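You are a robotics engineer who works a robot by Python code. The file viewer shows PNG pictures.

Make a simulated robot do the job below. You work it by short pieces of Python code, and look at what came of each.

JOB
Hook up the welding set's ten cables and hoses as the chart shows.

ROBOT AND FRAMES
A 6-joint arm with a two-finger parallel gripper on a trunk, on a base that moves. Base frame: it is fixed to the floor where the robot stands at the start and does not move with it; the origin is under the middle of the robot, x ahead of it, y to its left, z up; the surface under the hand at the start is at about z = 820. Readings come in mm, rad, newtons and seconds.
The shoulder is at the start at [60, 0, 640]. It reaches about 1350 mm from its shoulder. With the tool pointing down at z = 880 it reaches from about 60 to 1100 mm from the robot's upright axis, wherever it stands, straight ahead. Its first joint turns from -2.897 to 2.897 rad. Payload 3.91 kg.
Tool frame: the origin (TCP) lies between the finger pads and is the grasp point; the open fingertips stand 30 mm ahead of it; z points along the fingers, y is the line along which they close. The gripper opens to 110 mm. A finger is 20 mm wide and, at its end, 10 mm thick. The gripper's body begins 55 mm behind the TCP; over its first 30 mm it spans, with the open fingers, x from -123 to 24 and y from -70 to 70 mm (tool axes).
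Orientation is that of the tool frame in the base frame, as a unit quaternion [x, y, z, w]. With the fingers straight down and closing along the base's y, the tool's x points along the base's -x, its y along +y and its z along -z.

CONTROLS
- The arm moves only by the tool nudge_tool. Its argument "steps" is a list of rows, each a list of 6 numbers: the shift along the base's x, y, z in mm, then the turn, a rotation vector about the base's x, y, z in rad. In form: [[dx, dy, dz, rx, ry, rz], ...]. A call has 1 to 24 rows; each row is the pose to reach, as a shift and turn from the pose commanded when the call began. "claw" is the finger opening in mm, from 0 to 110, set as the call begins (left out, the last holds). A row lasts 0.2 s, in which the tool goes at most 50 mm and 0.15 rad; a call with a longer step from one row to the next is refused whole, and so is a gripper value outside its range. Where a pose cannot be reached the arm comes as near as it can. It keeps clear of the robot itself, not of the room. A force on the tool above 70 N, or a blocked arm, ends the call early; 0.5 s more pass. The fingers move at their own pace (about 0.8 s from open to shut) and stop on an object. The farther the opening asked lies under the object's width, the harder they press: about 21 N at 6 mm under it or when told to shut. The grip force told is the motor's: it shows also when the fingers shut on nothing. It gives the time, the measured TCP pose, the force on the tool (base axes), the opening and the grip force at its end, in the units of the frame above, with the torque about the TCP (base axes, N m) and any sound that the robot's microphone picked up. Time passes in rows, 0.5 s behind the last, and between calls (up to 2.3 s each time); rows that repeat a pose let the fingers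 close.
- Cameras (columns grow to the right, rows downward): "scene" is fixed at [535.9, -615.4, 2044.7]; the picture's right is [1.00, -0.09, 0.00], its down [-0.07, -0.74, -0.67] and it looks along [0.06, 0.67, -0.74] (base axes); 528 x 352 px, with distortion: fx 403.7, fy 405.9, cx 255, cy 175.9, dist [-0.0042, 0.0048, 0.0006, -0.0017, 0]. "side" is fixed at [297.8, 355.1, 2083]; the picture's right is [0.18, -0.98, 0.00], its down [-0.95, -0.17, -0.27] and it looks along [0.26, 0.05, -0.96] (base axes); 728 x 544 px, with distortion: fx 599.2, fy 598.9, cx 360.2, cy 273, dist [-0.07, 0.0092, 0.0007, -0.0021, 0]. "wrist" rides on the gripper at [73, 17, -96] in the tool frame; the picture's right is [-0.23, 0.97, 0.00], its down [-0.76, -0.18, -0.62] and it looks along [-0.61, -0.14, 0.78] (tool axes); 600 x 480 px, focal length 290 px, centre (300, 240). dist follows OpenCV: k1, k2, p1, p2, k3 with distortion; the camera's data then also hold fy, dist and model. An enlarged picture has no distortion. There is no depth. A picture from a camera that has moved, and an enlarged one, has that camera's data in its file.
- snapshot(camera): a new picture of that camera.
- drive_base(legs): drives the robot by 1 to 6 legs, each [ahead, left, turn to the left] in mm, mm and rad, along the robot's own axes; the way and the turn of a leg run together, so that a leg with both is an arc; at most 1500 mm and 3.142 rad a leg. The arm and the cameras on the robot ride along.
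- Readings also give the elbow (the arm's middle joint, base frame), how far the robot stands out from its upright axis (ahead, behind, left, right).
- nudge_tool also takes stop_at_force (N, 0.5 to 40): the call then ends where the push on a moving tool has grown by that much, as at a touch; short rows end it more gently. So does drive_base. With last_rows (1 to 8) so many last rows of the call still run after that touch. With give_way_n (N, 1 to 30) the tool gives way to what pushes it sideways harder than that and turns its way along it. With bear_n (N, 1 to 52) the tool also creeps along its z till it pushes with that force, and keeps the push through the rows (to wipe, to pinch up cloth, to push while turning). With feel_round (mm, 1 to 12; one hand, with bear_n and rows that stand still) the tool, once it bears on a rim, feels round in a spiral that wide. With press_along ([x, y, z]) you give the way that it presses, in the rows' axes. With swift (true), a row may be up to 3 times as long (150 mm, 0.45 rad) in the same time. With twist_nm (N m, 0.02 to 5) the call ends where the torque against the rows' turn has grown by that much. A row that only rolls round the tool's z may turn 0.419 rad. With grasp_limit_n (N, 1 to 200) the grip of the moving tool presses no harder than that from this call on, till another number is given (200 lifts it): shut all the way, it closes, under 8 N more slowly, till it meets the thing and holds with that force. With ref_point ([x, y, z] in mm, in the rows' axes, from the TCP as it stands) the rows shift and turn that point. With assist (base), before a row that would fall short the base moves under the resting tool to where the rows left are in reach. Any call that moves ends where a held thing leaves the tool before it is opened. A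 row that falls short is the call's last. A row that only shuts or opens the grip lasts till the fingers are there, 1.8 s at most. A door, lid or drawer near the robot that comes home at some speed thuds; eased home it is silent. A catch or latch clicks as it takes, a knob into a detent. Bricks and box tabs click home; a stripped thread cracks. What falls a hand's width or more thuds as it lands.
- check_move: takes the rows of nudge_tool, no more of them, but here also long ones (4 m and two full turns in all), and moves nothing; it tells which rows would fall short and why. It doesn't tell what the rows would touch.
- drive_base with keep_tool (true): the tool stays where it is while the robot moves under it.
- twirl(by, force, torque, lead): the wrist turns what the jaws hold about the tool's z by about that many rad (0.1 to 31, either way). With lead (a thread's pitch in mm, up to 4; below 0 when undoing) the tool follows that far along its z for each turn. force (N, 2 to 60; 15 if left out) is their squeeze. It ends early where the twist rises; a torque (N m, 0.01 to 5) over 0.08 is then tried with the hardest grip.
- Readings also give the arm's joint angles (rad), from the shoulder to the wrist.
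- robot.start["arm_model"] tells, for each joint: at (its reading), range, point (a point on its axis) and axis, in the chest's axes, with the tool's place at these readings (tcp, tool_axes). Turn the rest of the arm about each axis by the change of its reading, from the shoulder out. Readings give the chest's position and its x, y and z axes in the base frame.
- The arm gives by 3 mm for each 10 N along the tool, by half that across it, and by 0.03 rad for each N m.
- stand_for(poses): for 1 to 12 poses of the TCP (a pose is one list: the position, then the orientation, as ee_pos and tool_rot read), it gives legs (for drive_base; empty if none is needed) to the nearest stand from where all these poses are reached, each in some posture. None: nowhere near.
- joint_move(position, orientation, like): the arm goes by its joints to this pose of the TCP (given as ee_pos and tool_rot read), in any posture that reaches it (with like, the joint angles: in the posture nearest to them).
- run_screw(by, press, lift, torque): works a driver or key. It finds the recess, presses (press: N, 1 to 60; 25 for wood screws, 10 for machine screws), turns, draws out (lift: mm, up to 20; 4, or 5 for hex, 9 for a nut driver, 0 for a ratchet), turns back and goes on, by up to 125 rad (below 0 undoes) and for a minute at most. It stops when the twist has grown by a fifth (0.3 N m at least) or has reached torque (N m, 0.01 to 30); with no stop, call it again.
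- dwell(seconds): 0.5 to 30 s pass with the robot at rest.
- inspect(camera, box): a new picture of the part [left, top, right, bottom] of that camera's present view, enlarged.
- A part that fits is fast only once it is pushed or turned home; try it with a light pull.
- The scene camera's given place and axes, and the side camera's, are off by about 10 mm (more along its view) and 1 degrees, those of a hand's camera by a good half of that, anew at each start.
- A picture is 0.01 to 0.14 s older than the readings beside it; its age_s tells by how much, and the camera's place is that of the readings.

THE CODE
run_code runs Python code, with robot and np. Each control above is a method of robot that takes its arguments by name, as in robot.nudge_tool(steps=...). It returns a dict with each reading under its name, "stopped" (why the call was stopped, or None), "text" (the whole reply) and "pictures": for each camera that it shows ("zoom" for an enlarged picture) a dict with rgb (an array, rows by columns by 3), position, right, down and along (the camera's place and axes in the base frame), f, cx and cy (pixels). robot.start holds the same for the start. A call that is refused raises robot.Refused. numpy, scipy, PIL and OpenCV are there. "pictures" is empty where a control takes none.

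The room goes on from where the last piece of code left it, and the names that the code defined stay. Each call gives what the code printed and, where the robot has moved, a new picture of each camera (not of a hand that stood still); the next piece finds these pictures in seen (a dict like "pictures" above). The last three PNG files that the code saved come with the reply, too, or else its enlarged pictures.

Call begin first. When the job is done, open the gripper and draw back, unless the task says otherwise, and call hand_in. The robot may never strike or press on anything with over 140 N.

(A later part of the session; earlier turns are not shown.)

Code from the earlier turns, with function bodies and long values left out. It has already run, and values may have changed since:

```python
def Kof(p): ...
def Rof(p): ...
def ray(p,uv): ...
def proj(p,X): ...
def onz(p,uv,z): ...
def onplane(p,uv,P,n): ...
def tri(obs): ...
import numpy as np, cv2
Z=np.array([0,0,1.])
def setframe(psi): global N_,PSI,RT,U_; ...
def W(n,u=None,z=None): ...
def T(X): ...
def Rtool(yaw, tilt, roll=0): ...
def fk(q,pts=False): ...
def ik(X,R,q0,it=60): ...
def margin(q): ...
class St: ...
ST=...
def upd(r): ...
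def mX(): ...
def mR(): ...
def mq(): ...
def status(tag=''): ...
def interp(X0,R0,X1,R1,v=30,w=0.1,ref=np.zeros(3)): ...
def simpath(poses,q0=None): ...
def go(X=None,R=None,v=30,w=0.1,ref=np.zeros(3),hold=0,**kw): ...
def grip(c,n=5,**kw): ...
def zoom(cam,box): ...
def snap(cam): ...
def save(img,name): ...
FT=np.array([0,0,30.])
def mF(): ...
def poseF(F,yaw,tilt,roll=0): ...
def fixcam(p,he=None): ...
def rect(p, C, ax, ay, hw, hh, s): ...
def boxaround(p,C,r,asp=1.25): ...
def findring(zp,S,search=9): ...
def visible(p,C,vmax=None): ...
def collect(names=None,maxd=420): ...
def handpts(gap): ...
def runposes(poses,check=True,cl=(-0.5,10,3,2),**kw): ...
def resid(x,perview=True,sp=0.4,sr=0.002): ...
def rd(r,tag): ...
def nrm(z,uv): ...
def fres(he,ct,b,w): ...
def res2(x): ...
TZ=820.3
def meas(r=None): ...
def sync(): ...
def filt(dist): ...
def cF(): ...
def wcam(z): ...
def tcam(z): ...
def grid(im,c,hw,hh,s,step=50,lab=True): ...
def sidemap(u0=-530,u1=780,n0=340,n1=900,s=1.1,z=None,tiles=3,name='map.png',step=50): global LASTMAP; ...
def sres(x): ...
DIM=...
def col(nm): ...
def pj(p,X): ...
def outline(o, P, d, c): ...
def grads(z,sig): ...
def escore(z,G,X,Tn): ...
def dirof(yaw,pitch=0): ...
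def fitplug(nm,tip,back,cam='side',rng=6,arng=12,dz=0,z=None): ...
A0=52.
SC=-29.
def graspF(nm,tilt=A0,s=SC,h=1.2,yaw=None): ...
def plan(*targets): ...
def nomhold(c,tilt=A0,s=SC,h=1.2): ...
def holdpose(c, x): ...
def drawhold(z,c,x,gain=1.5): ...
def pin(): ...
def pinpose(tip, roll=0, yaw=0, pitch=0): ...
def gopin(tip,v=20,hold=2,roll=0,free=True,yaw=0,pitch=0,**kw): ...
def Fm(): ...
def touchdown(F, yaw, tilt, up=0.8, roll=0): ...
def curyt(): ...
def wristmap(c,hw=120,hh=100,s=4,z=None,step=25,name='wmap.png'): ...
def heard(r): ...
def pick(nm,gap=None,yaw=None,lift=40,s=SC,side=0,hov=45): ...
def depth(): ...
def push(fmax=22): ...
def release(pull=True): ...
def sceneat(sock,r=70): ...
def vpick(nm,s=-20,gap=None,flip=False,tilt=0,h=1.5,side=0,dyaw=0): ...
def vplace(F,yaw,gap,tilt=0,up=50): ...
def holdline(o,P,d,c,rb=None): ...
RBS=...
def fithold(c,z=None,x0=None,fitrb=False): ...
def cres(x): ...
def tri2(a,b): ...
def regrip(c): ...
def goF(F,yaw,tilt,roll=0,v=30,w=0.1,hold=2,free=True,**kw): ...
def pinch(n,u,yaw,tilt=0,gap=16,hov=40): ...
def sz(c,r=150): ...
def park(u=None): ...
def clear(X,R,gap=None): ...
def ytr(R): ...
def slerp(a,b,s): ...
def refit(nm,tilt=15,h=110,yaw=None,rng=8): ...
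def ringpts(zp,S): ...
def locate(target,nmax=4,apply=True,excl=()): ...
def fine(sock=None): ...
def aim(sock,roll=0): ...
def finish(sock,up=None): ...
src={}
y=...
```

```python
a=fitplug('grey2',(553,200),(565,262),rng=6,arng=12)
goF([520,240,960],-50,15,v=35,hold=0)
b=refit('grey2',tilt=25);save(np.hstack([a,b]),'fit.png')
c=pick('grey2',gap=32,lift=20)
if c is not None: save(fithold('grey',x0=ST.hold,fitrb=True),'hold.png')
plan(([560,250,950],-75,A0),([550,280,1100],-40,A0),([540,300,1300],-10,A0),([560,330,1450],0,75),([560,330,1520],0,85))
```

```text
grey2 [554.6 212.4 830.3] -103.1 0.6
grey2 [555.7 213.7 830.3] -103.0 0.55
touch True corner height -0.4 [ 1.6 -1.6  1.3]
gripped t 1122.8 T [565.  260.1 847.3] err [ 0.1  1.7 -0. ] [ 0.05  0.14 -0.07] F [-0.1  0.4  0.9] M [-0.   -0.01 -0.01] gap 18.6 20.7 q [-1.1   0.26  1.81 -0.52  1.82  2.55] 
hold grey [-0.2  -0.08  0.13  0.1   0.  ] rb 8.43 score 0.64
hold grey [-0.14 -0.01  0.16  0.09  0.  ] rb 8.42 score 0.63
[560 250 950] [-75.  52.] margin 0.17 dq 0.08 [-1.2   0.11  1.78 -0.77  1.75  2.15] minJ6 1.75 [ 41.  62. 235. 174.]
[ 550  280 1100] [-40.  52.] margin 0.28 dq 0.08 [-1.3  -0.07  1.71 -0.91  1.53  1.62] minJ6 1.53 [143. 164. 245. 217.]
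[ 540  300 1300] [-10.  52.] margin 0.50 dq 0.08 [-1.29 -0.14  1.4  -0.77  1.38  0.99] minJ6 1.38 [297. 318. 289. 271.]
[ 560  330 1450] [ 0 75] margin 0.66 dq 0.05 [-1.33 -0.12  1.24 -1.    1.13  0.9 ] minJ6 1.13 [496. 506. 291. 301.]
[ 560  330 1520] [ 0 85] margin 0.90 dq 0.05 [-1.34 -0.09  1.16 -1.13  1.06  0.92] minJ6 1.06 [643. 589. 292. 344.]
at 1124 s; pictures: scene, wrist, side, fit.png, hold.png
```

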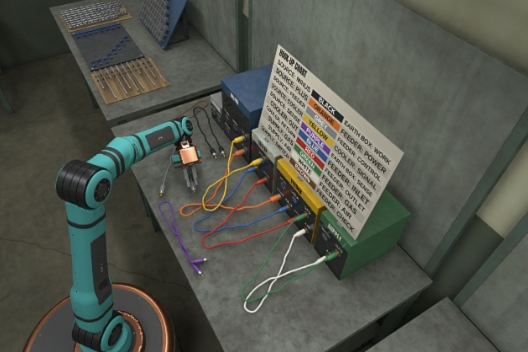

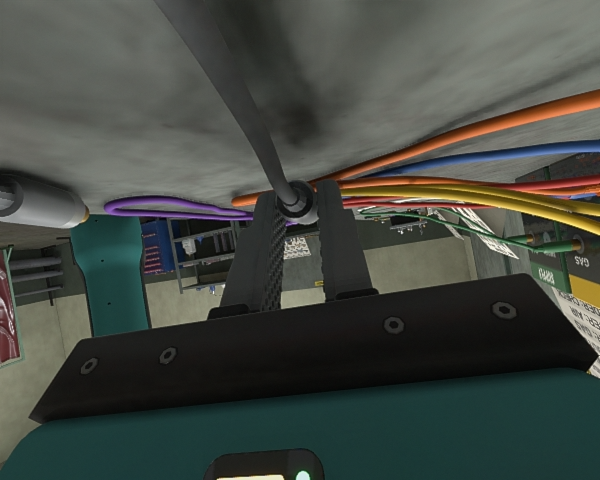

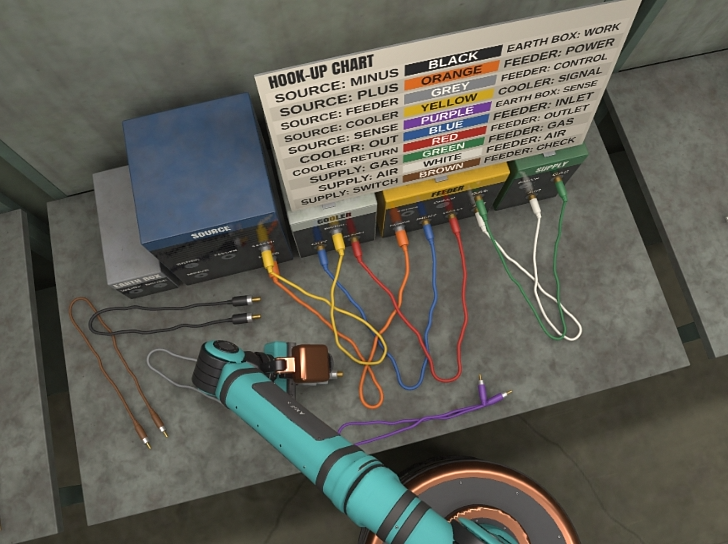

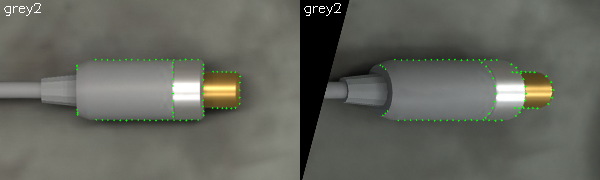

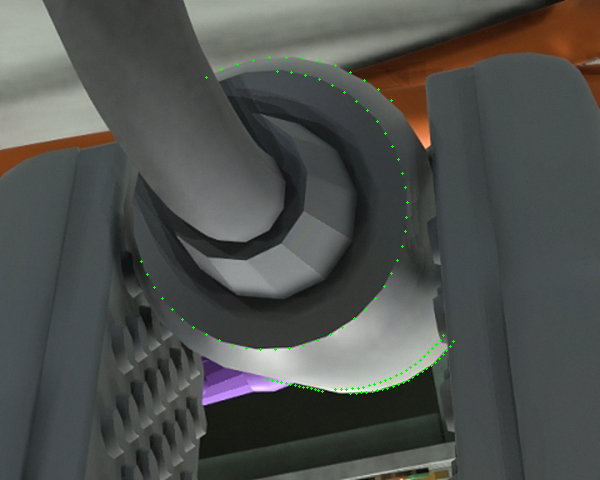

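```python
ims=[]
for F,y,t in (([570,280,950],-80,52),([570,320,1100],-45,52),([560,340,1280],-15,52),([560,340,1420],0,70)):
    r=goF(F,y,t,v=20,w=.07,hold=2);ims.append(sz([560,380,950],260))
save(np.vstack([np.hstack(ims[:2]),np.hstack(ims[2:])]),'look.png')
```

```text
at 1133 s; pictures: scene, wrist, side, look.png
```

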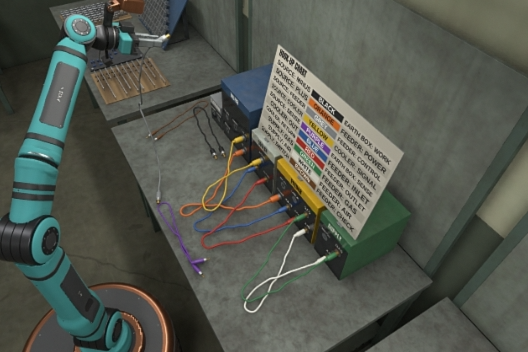

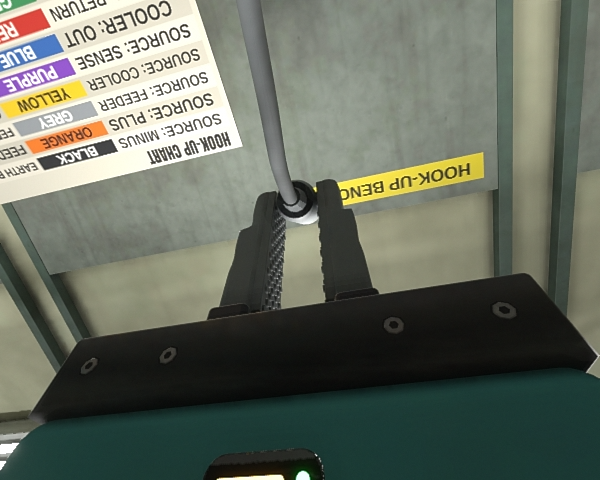

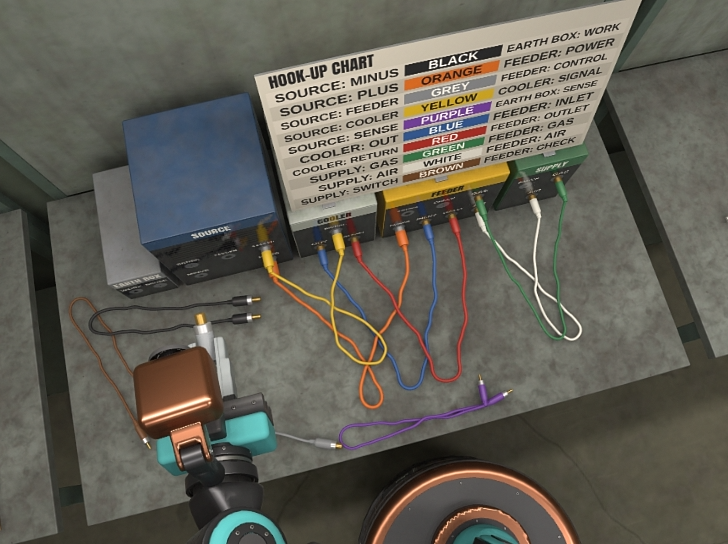

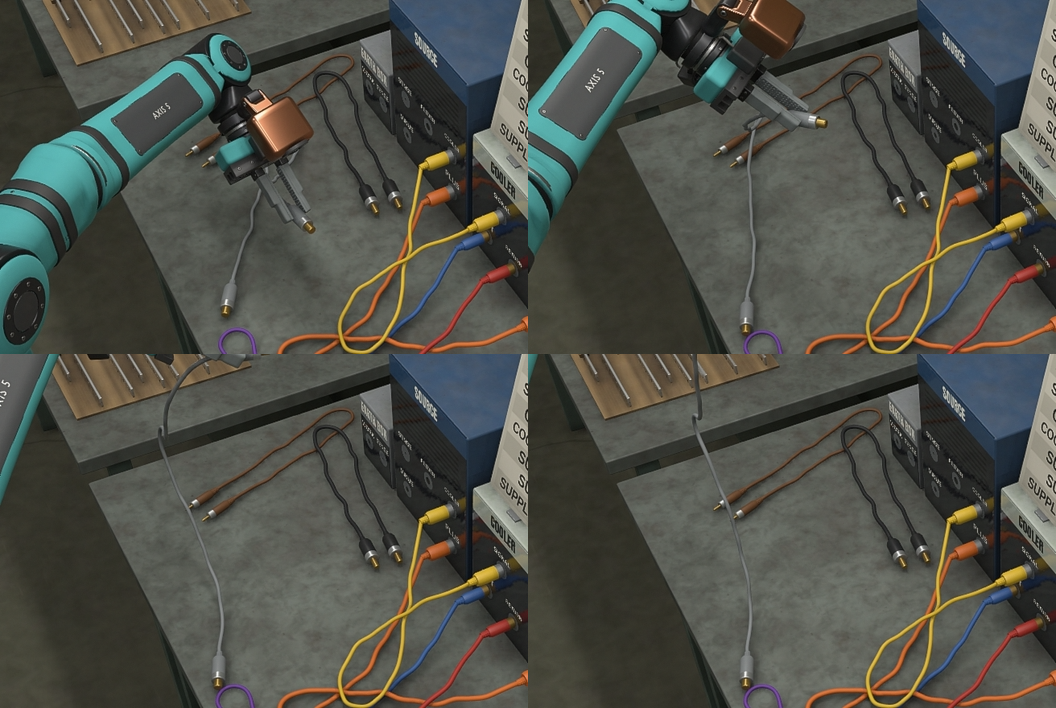

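```python
plan(([540,340,1520],15,85),([560,380,1600],40,90),([600,450,1620],80,90),([620,500,1620],115,85),([620,480,1450],115,70),([560,380,1300],110,60),([540,250,1180],70,52),([620,100,1080],30,52),([740,0,980],0,52))
```

```text
[ 540  340 1520] [15 85] margin 0.92 dq 0.09 [-1.29 -0.17  1.23 -0.87  0.83  0.73] minJ6 0.83 [615. 574. 295. 335.]
[ 560  380 1600] [40 90] margin 0.96 dq 0.21 [-1.08 -0.07  1.    0.06  0.65 -0.05] minJ6 0.64 [706. 631. 281. 314.]
[ 600  450 1620] [80 90] margin 0.45 dq 0.23 [-0.87  0.29  0.48  1.09  1.15 -0.67] minJ6 0.67 [773. 688. 235. 200.]
[ 620  500 1620] [115  85] margin -9.00 dq 0.26 [-0.86  0.53  0.22  1.5   1.64 -0.75] minJ6 1.27 [790. 706. 196.  60.]
[ 620  480 1450] [115  70] margin -9.00 dq 0.03 [-0.86  0.58  0.21  1.32  1.82 -0.83] minJ6 1.67 [620. 589. 195.  60.]
[ 560  380 1300] [110  60] margin 0.22 dq 0.30 [-0.78  0.09  1.21  1.06  1.7  -1.33] minJ6 1.70 [471. 469. 204.  79.]
[ 540  250 1180] [70 52] margin 0.37 dq 0.08 [-0.66 -0.26  1.73  0.79  1.19 -1.11] minJ6 1.19 [352. 373. 263. 174.]
[ 620  100 1080] [30 52] margin 0.60 dq 0.07 [-0.5  -0.32  1.96  0.54  0.72 -0.71] minJ6 0.72 [252. 273. 189. 203.]
[740   0 980] [ 0 52] margin 0.57 dq 0.18 [-0.47 -0.14  1.99 -0.1   0.38  0.13] minJ6 0.38 [152. 173.  78.  91.]
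at 1133 s; pictures: none, as the robot has not moved
```

```python
ims=[]
for F,y,t in (([520,330,1510],10,85),([540,370,1610],25,90)):
    r=goF(F,y,t,v=15,w=.06,hold=3);ims.append(sz([520,360,1000],300))
save(np.hstack(ims),'look.png')
plan(([540,400,1600],60,85),([540,420,1590],90,80),([540,420,1560],105,72),([540,400,1450],105,65),([520,330,1300],100,55))
```

```text
[ 540  400 1600] [60 85] margin 0.84 dq 0.20 [-0.96 -0.01  0.88  0.66  0.91 -0.49] minJ6 0.71 [770. 695. 297. 294.]
[ 540  420 1590] [90 80] margin 0.50 dq 0.11 [-0.84  0.24  0.53  1.15  1.42 -0.7 ] minJ6 0.99 [760. 698. 288. 244.]
[ 540  420 1560] [105  72] margin -9.00 dq 0.23 [-0.82  0.46  0.15  1.27  1.75 -0.62] minJ6 1.53 [730. 694. 280. 185.]
[ 540  400 1450] [105  65] margin -0.54 dq 0.22 [-0.81  0.81 -0.51  1.32  1.95 -0.33] minJ6 1.81 [621. 604. 280. 186.]
[ 520  330 1300] [100  55] margin -1.04 dq 0.11 [-0.74  1.07 -1.01  1.39  2.17 -0.07] minJ6 1.99 [472. 484. 284. 196.]
at 1139 s; pictures: scene, wrist, side, look.png
```

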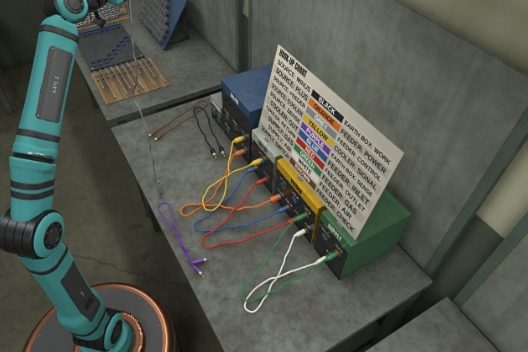

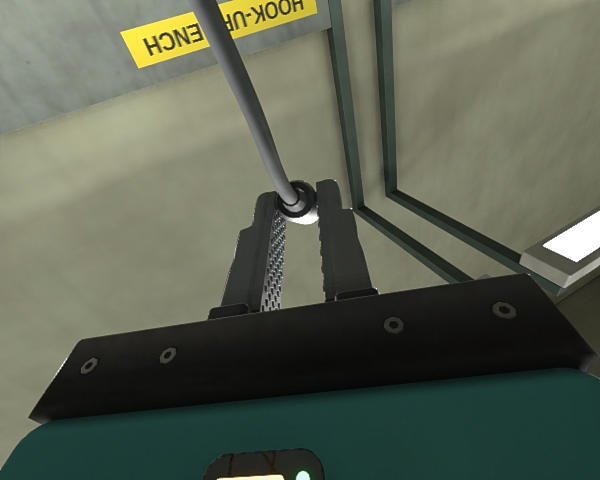

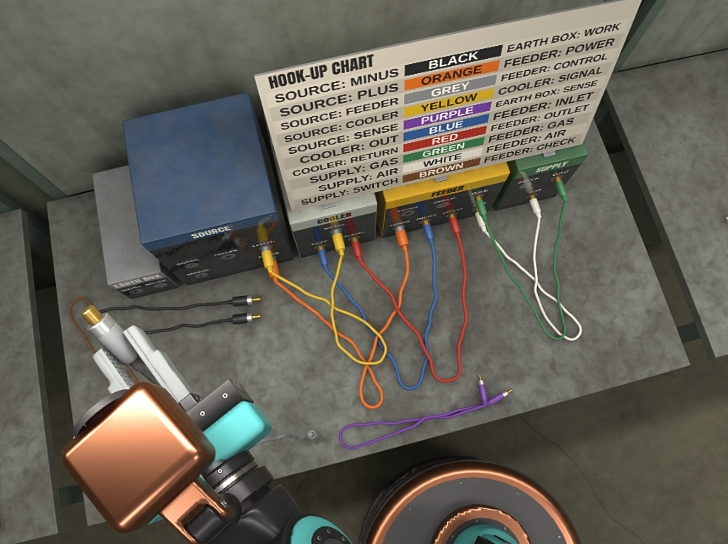

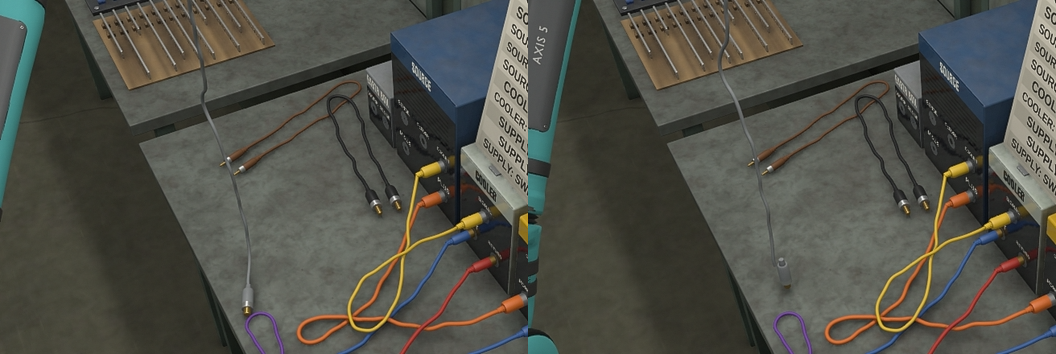

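```python
goF([560,440,1610],50,88,v=10,w=.04,hold=0)
goF([560,480,1590],78,82,v=10,w=.04,hold=2)
robot.dwell(seconds=4)
ims=[sz([520,430,1000],300)]
save(np.hstack(ims),'look.png')
```

```text
at 1152 s; pictures: scene, wrist, side, look.png
```

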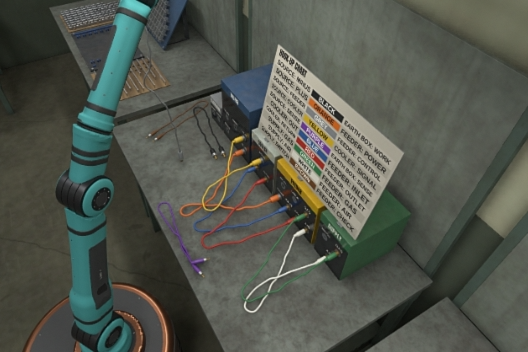

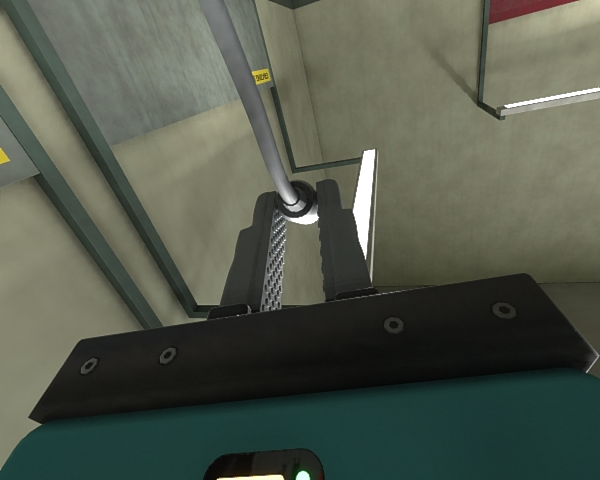

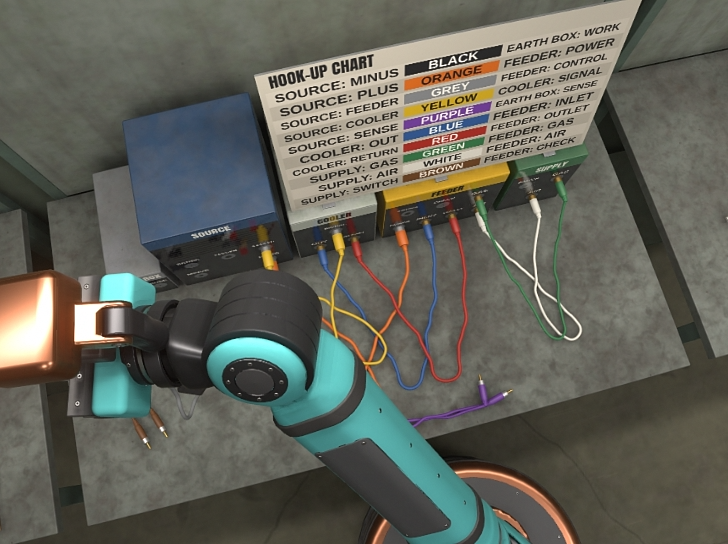

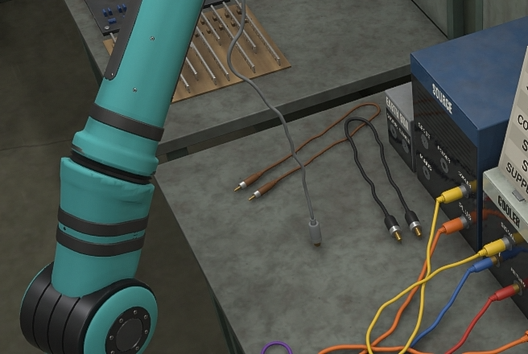

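```python
ims=[]
for F,y,t in (([545,440,1520],78,76),([520,350,1420],75,66),([510,240,1300],68,55),([530,130,1200],50,52)):
    r=goF(F,y,t,v=14,w=.05,hold=2);ims.append(sz([520,330,920],260))
save(np.vstack([np.hstack(ims[:2]),np.hstack(ims[2:])]),'look.png')
```

```text
at 1163 s; pictures: scene, wrist, side, look.png
```

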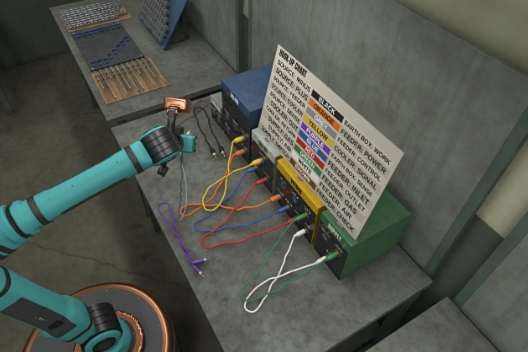

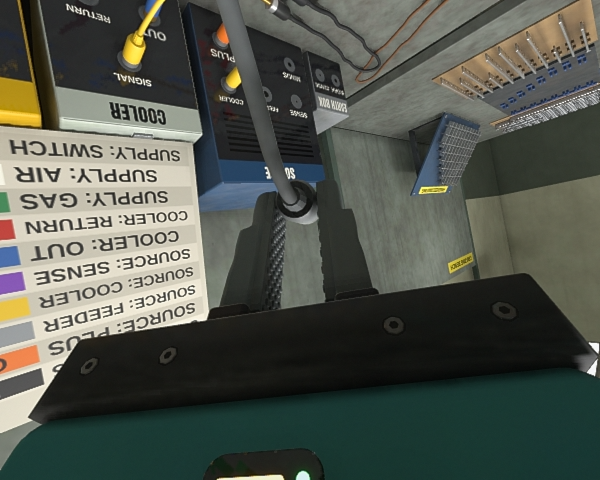

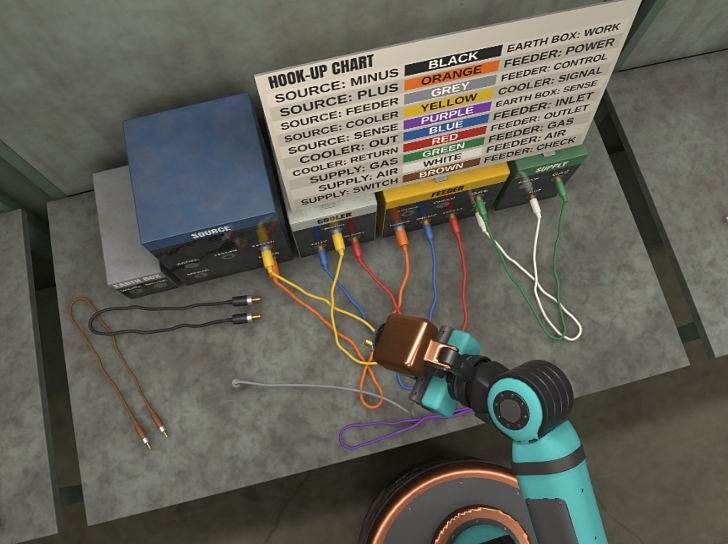

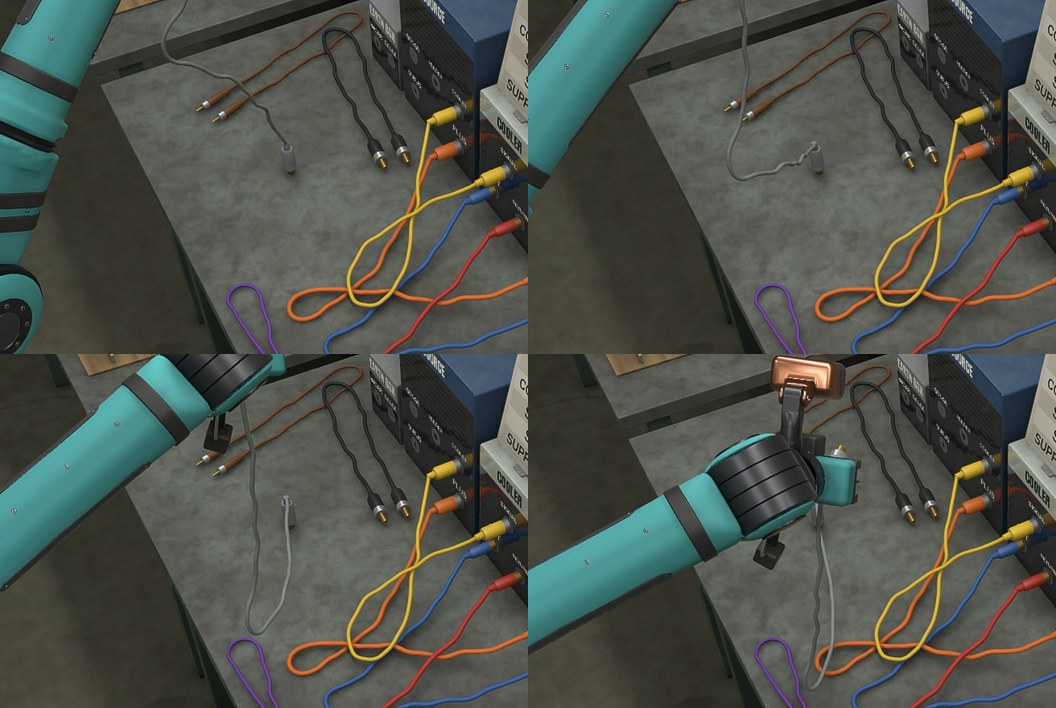

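```python
ims=[]
for F,y,t in (([560,40,1150],35,52),([620,-10,1080],15,52),([700,-15,1010],0,52),([750,-4,965],0,52)):
    r=goF(F,y,t,v=14,w=.05,hold=2);ims.append(sz([560,220,880],260))
save(np.vstack([np.hstack(ims[:2]),np.hstack(ims[2:])]),'look.png')
save(fithold('grey',x0=ST.hold),'hold.png')
```

```text
hold grey [-0.32  0.26  0.07 -0.21  0.  ] rb 8.43 score 0.65
at 1174 s; pictures: scene, wrist, side, look.png, hold.png
```

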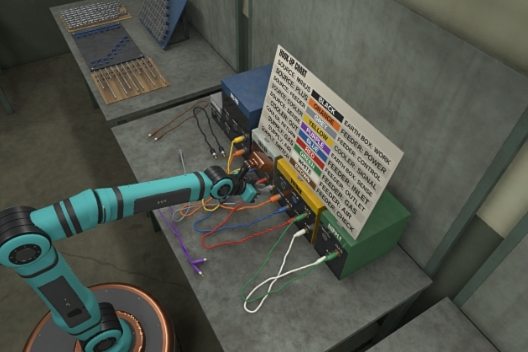

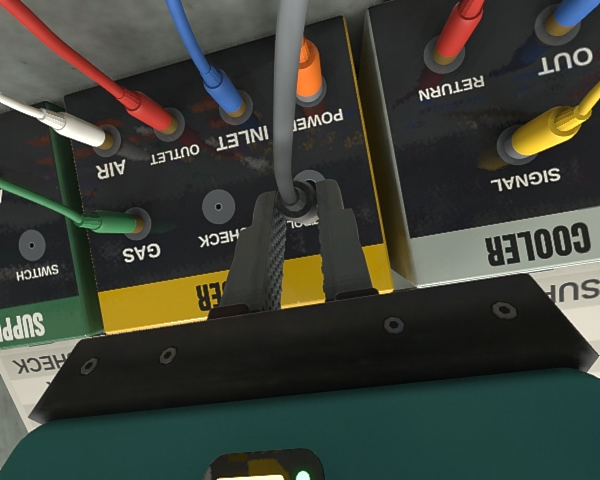

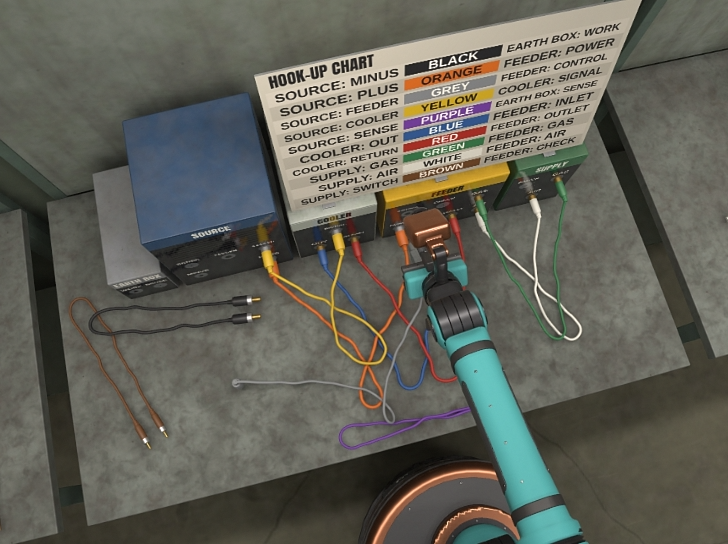

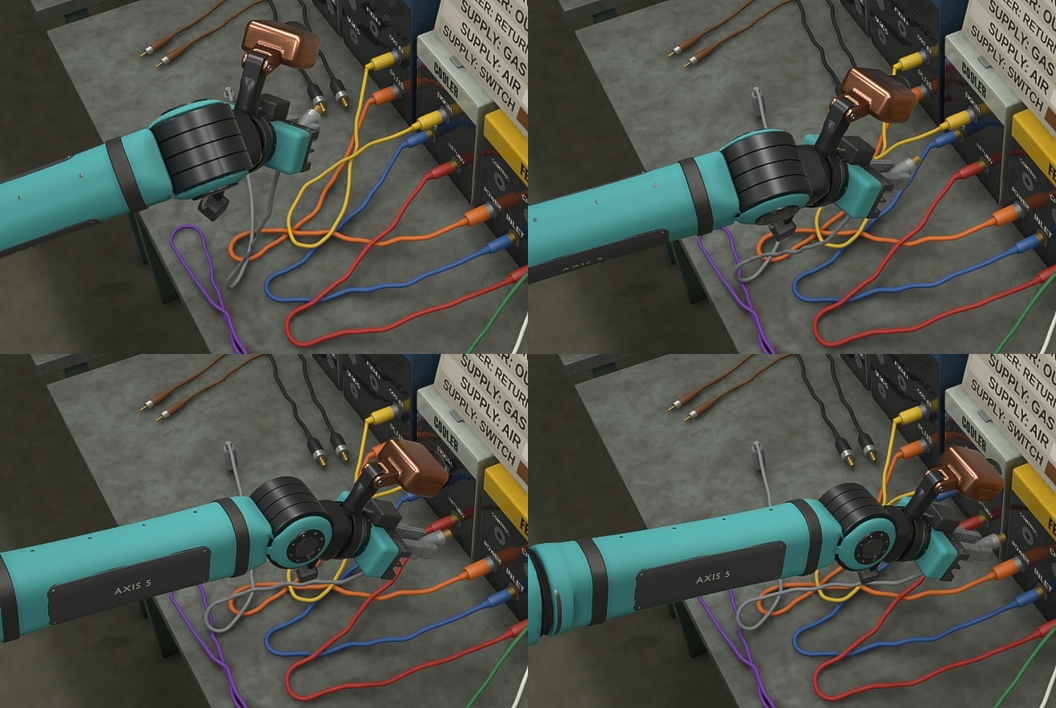

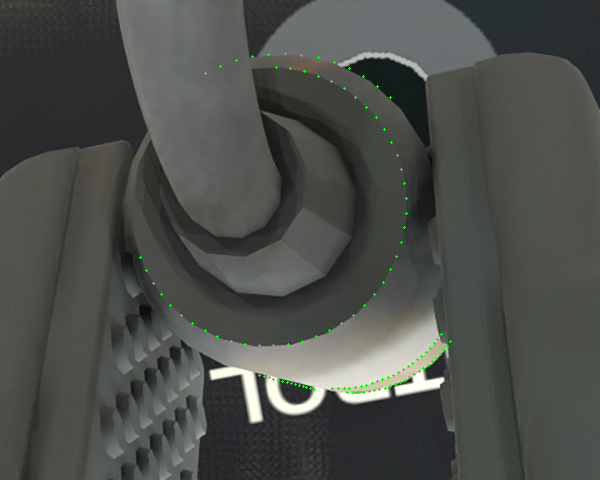

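```python
ok=finish('fCONTROL');print(ok)
```

```text
hold grey [-0.31  0.2   0.13  0.06  0.  ] rb 8.42 score 0.64
hold grey [-0.32  0.25  0.11 -0.02  0.  ] rb 8.43 score 0.76
locate [ 0.41  0.57  0.28 -1.79] {'fCONTROL': (23, 40), 'fCHECK': (116, 120), 'fPOWER': (53, 73), 'fINLET': (76, 93)}
pin [-4.79  0.28  0.47]
locate [-0.1  -0.11  0.28  1.69] {'fCONTROL': (25, 44), 'fCHECK': (111, 120), 'fPOWER': (51, 76), 'fINLET': (82, 91)}
pin [-4.1  -0.05  0.37]
first [3.  2.4 0.2] [-5.1  0.7 -0.6] None
  cmd 9.0 [5.8 1.1 0.3] [-8.1  0.6 -0.3] 0.16 []
  cmd 11.0 [ 7.6 -0.4 -0.3] [-12.4   0.5  -0.2] 0.23 []
  cmd 13.0 [9.3 0.7 0.5] [-10.1   0.7   0.1] 0.17 ['heard: snap']
  cmd 15.0 [12.4  1.   0.7] [-11.7   0.7  -1.4] 0.23 []
  cmd 17.0 [12.4  1.1  0.7] [-16.3  -0.3  -0.9] 0.22 []
snap True
pull 2 [11.9  1.6  0.4] [ 4.6  0.8 -1.2] []
released t 1191.1 T [766.9  -5.1 993.1] err [-0.7 -0.8 -0.5] [0.15 0.05 0.08] F [-0.1  0.1 -0.4] M [ 0.02  0.02 -0.02] gap 31.4 0.0 q [-0.46 -0.06  1.92 -0.07  0.38  0.08] 
True
at 1193 s; pictures: scene, wrist, side, hold.png, look.png
```

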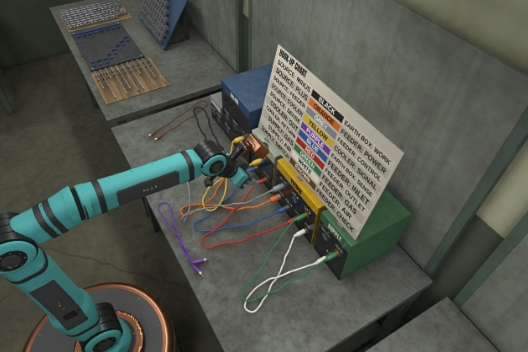

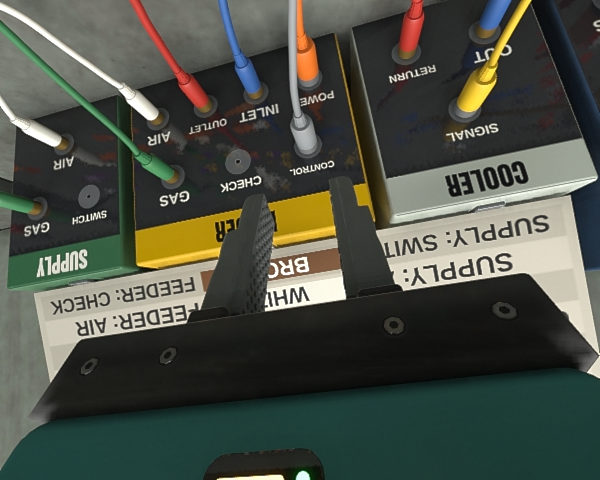

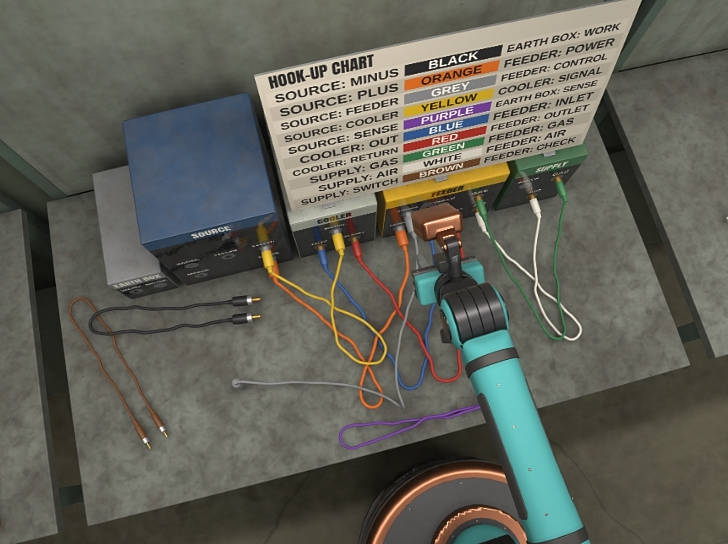

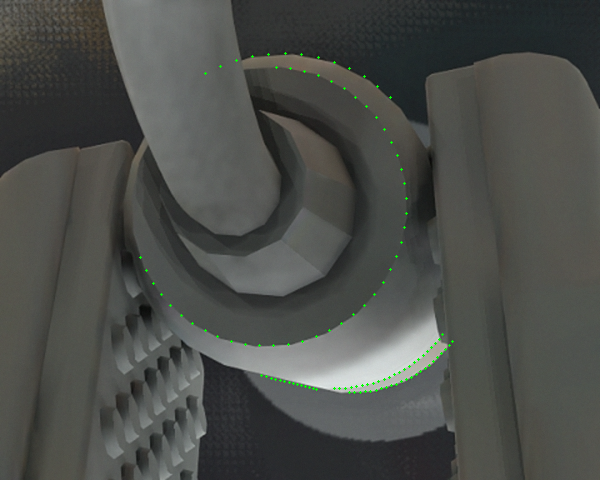

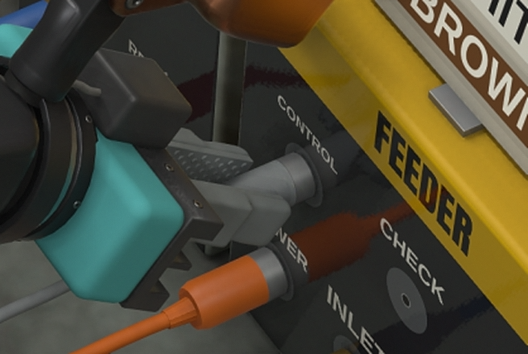

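```python
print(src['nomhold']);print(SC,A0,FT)
goF([600,150,1060],20,25,v=40,hold=0)
goF([600,430,960],55,10,v=35,hold=3)
C=W(572,415,TZ+30)
z1=wcam(zoom('wrist',np.clip(boxaround(wcam(snap('wrist')),C,60),0,[600,480,600,480])))
goF([640,440,960],0,10,v=25,hold=3)
z2=wcam(zoom('wrist',np.clip(boxaround(wcam(snap('wrist')),C,60),0,[600,480,600,480])))
save(np.hstack([z1['rgb'],z2['rgb']]),'look.png')
```

```text
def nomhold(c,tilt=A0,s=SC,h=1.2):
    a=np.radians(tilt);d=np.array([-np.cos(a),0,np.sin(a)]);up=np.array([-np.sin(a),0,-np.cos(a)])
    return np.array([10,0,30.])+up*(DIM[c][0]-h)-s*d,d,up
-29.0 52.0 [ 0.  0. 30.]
at 1200 s; pictures: scene, wrist, side, look.png
```

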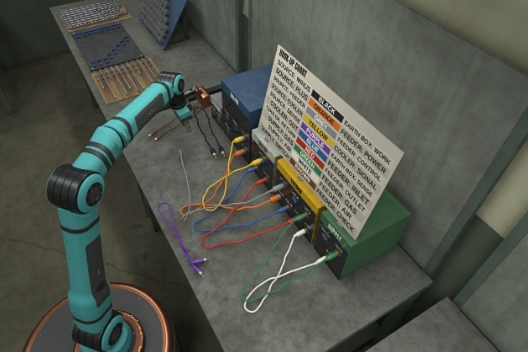

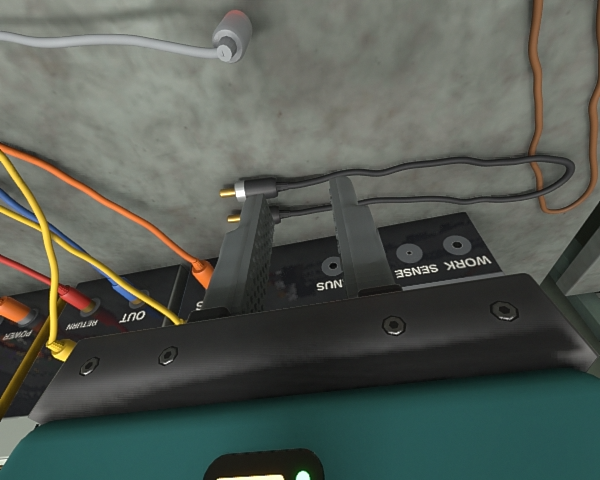

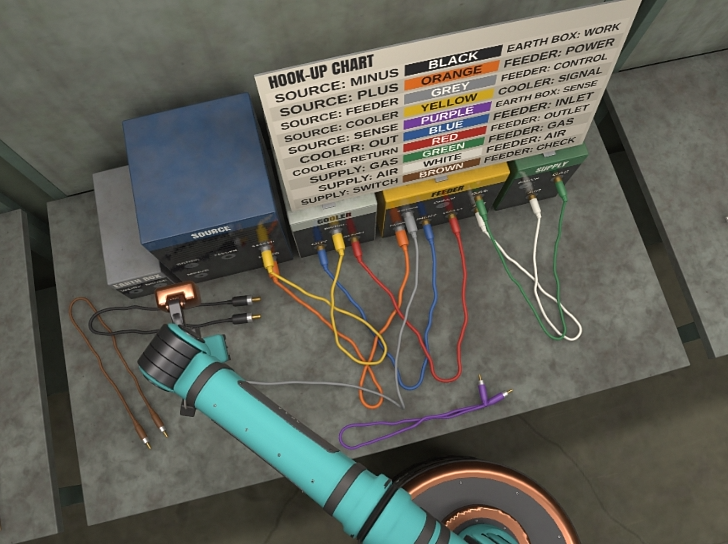

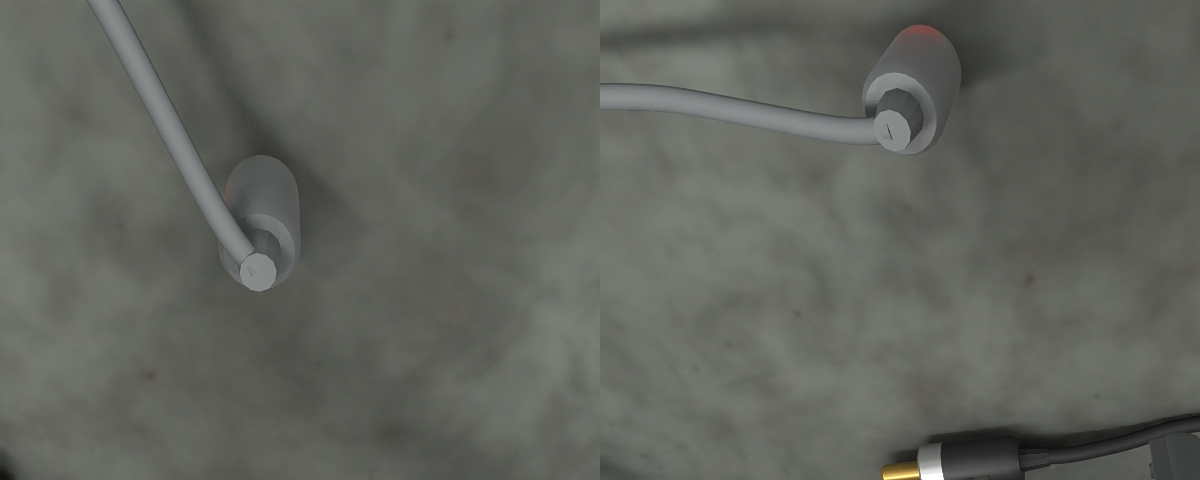

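```python
def ray(z,px):
    d=np.array(z['along'])+np.array(z['right'])*(px[0]-z['cx'])/z['f']+np.array(z['down'])*(px[1]-z['cy'])/z['f'];return np.array(z['position']),d/np.linalg.norm(d)
def atz(z,px,h):
    o,d=ray(z,px);return T(o+d*(h-o[2])/d[2])
for h in(62,66,70): print(h,atz(z1,(258,272),TZ+h).round(1),atz(z2,(292,131),TZ+h).round(1))
print(atz(z1,(259.5,249),TZ+54).round(1),atz(z2,(301,109),TZ+54).round(1))
def standpose(n,u,yaw,c='grey'):
    P,d,up=nomhold(c);R=Rtool(yaw,A0-90);X=W(n,u,TZ)-R@(P+DIM[c][2]*d);return T(X+R@FT)
F=standpose(572,415,55);print(F)
plan((F+[0,0,110],55,-15),(F+[0,0,60],55,-38),(F,55,-38),(F+[0,0,60],55,-38),([600,380,980],30,A0))
```

```text
62 [586.1 412.7 882.3] [585.3 411.5 882.3]
66 [584.8 411.6 886.3] [584.4 412.5 886.3]
70 [583.6 410.6 890.3] [583.5 413.5 890.3]
[584.3 411.8 874.3] [583.3 413.6 874.3]
[571.472 414.246 855.143]
[571. 414. 965.] [ 55 -15] margin 0.29 dq 0.09 [-1.15  0.24  1.43 -0.06  1.72 -0.24] minJ6 1.36 [139. 187. 178.  78.]
[571. 414. 915.] [ 55 -38] margin -0.01 dq 0.06 [-1.17  0.4   1.38 -0.14  2.01 -0.23] minJ6 1.78 [ 89.  81. 209.  98.]
[571. 414. 855.] [ 55 -38] margin 0.05 dq 0.05 [-1.17  0.42  1.46 -0.14  1.91 -0.21] minJ6 1.91 [ 29.  21. 209.  98.]
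[571. 414. 915.] [ 55 -38] margin -0.01 dq 0.05 [-1.17  0.4   1.38 -0.14  2.01 -0.23] minJ6 1.96 [ 59.  51. 209.  98.]
[600 380 980] [30. 52.] margin 0.07 dq 0.11 [-1.1  -0.15  2.   -0.32  0.41  0.39] minJ6 0.41 [ 93.  97. 206. 116.]
at 1200 s; pictures: none, as the robot has not moved
```

```python
for yy in(85,100):
    F=standpose(584.2,412.3,yy)
    plan((F+[0,0,110],yy,-5),(F+[0,0,45],yy,-38),(F,yy,-38),(F+[0,0,30],yy,-38),([590,400,930],80,10),([600,380,960],30,A0))
```

```text
[584. 411. 965.] [85 -5] margin 0.49 dq 0.10 [-1.13  0.18  1.5  -0.06  1.52 -0.77] minJ6 1.33 [138. 210. 175.  78.]
[584. 411. 900.] [ 85 -38] margin 0.16 dq 0.06 [-1.24  0.36  1.46 -0.41  1.85 -0.67] minJ6 1.58 [ 74.  66. 206. 161.]
[584. 411. 855.] [ 85 -38] margin 0.20 dq 0.04 [-1.24  0.38  1.52 -0.4   1.78 -0.64] minJ6 1.78 [ 29.  21. 206. 161.]
[584. 411. 885.] [ 85 -38] margin 0.18 dq 0.05 [-1.24  0.37  1.48 -0.4   1.82 -0.66] minJ6 1.82 [ 59.  51. 206. 161.]
[590 400 930] [80 10] margin 0.24 dq 0.07 [-1.05  0.11  1.66  0.13  1.25 -0.8 ] minJ6 1.25 [ 64.  69. 202. 161.]
[600 380 960] [30. 52.] margin 0.53 dq 0.24 [-1.1  -0.14  2.03 -0.35  0.37  0.42] minJ6 0.37 [109. 153. 203. 166.]
[584. 411. 965.] [100  -5] margin 0.51 dq 0.10 [-1.14  0.17  1.51 -0.07  1.5  -1.02] minJ6 1.33 [138. 210. 174.  77.]
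[584. 411. 900.] [100 -38] margin 0.28 dq 0.08 [-1.28  0.32  1.53 -0.51  1.73 -0.86] minJ6 1.54 [ 74.  66. 208. 169.]
[584. 411. 855.] [100 -38] margin 0.31 dq 0.03 [-1.28  0.33  1.59 -0.5   1.66 -0.82] minJ6 1.66 [ 29.  21. 211. 176.]
[584. 411. 885.] [100 -38] margin 0.30 dq 0.04 [-1.28  0.32  1.55 -0.5   1.71 -0.85] minJ6 1.71 [ 59.  51. 211. 176.]
[590 400 930] [80 10] margin 0.34 dq 0.07 [-1.05  0.11  1.66  0.13  1.25 -0.8 ] minJ6 1.25 [ 64.  67. 202. 163.]
[600 380 960] [30. 52.] margin 0.53 dq 0.24 [-1.1  -0.14  2.03 -0.35  0.37  0.42] minJ6 0.37 [109. 153. 203. 166.]
at 1200 s; pictures: none, as the robot has not moved
```

```python
yy=95;F=standpose(584.2,412.3,yy)
goF(F+[0,0,110],yy,-5,v=25,w=.12,hold=0,claw=36)
goF(F+[0,0,50],yy,-38,v=15,w=.08,hold=3)
goF(F+[0,0,12],yy,-38,v=8,hold=2,stop_at_force=3)
goF(F,yy,-38,v=4,hold=3,stop_at_force=3)
status()
save(zoom('wrist',[230,140,370,260])['rgb'],'a.png')
save(sz([584,430,860],110),'look.png')
```

```text
t 1208.8 T [581.8 429.4 879.3] err [-0.6 -0.2  0.3] [-0.15  0.17 -0.06] F [0.8 0.3 0.7] M [-0.02 -0.01 -0.01] gap 35.9 0.1 q [-1.27  0.34  1.57 -0.47  1.71 -0.76]
at 1209 s; pictures: scene, wrist, side, a.png, look.png
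```

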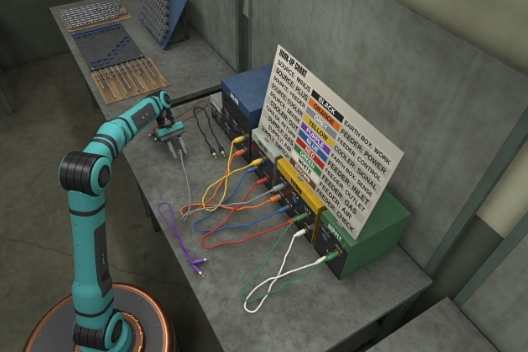

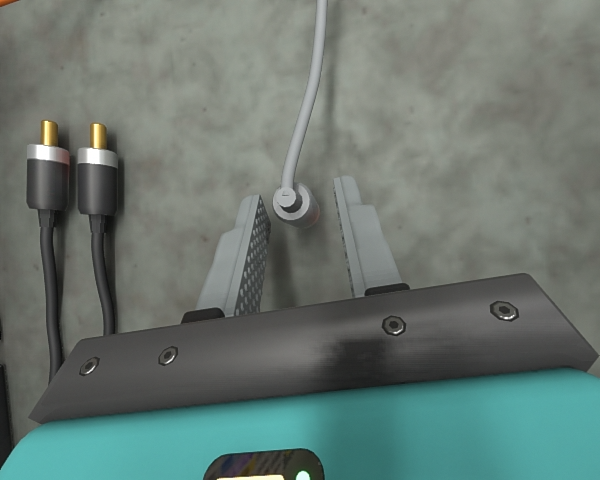

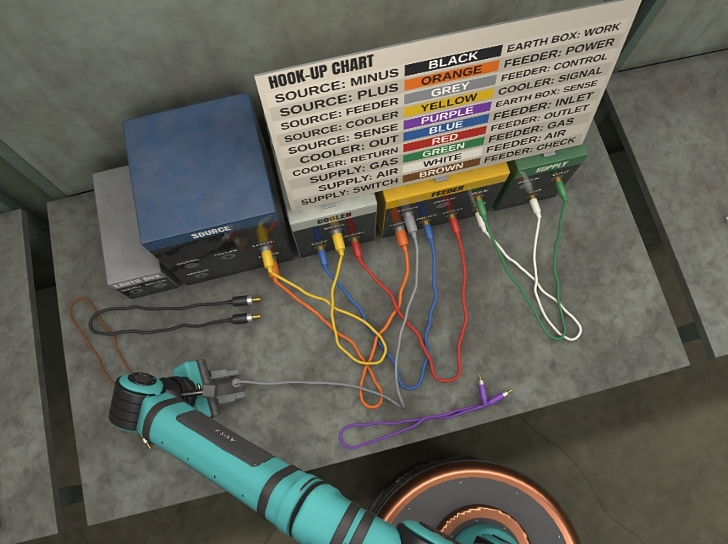

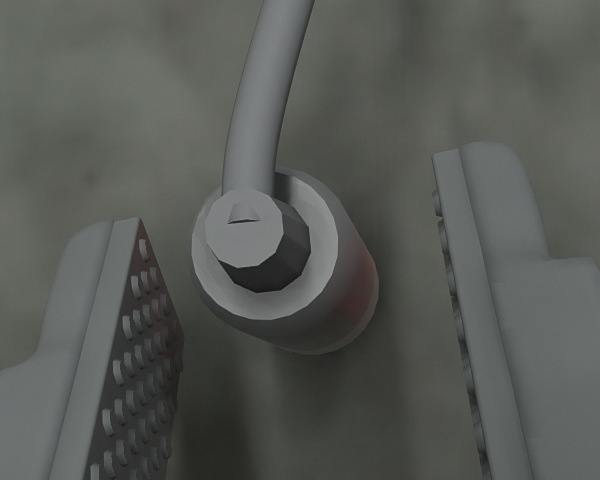

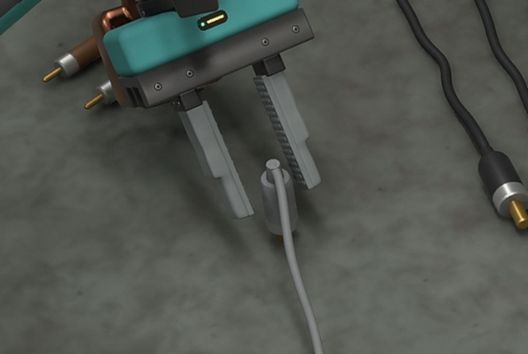

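```python
def fitfree(c):
    z=tcam(zoom('wrist',[260,168,340,240]));k=z['f']/1740
    def f(x,G): return -escore(z,G,*holdline(z['position'],*holdpose(c,np.r_[x[0],0,x[1],0,0]),c,RBS[c]))
    G1=[2*g for g in grads(z,2.0*k)]
    cand=sorted((f([a,b],G1),a,b) for a in np.arange(-4,4.1,.25) for b in np.arange(-4,4.1,.25))
    x=np.array([cand[0][1],0,cand[0][2],0,0]);print(x,cand[0][0]);return x,drawhold(z,c,x)
x,im=fitfree('grey');P,d,up=nomhold('grey')
if abs(x[0])<3.5 and abs(x[2])<3.5:
    go(ST.X+ST.R@(up*x[0]+np.array([0,x[2],0])),v=1,hold=3)
    x,im2=fitfree('grey')
    grip(0,5);status('gripped');ST.c='grey'
    go(ST.X+Z*25,v=8,hold=2)
    save(np.hstack([im,im2,fithold('grey')]),'hold.png')
```

```text
[ 0.25  0.   -1.75  0.    0.  ] -0.4605872613120064
[-0.25  0.    0.5   0.    0.  ] -0.45537802535262006
gripped t 1211.7 T [583.8 430.2 878.7] err [-0.3  0.1 -0.3] [0.1  0.07 0.04] F [ 0.3 -0.5  1.2] M [-0.03  0.    0.03] gap 18.6 20.9 q [-1.26  0.34  1.57 -0.47  1.71 -0.76] 
hold grey [ 0.08  2.27  0.09 -0.24  0.  ] rb 8.51 score 0.72
at 1213 s; pictures: scene, wrist, side, hold.png
```

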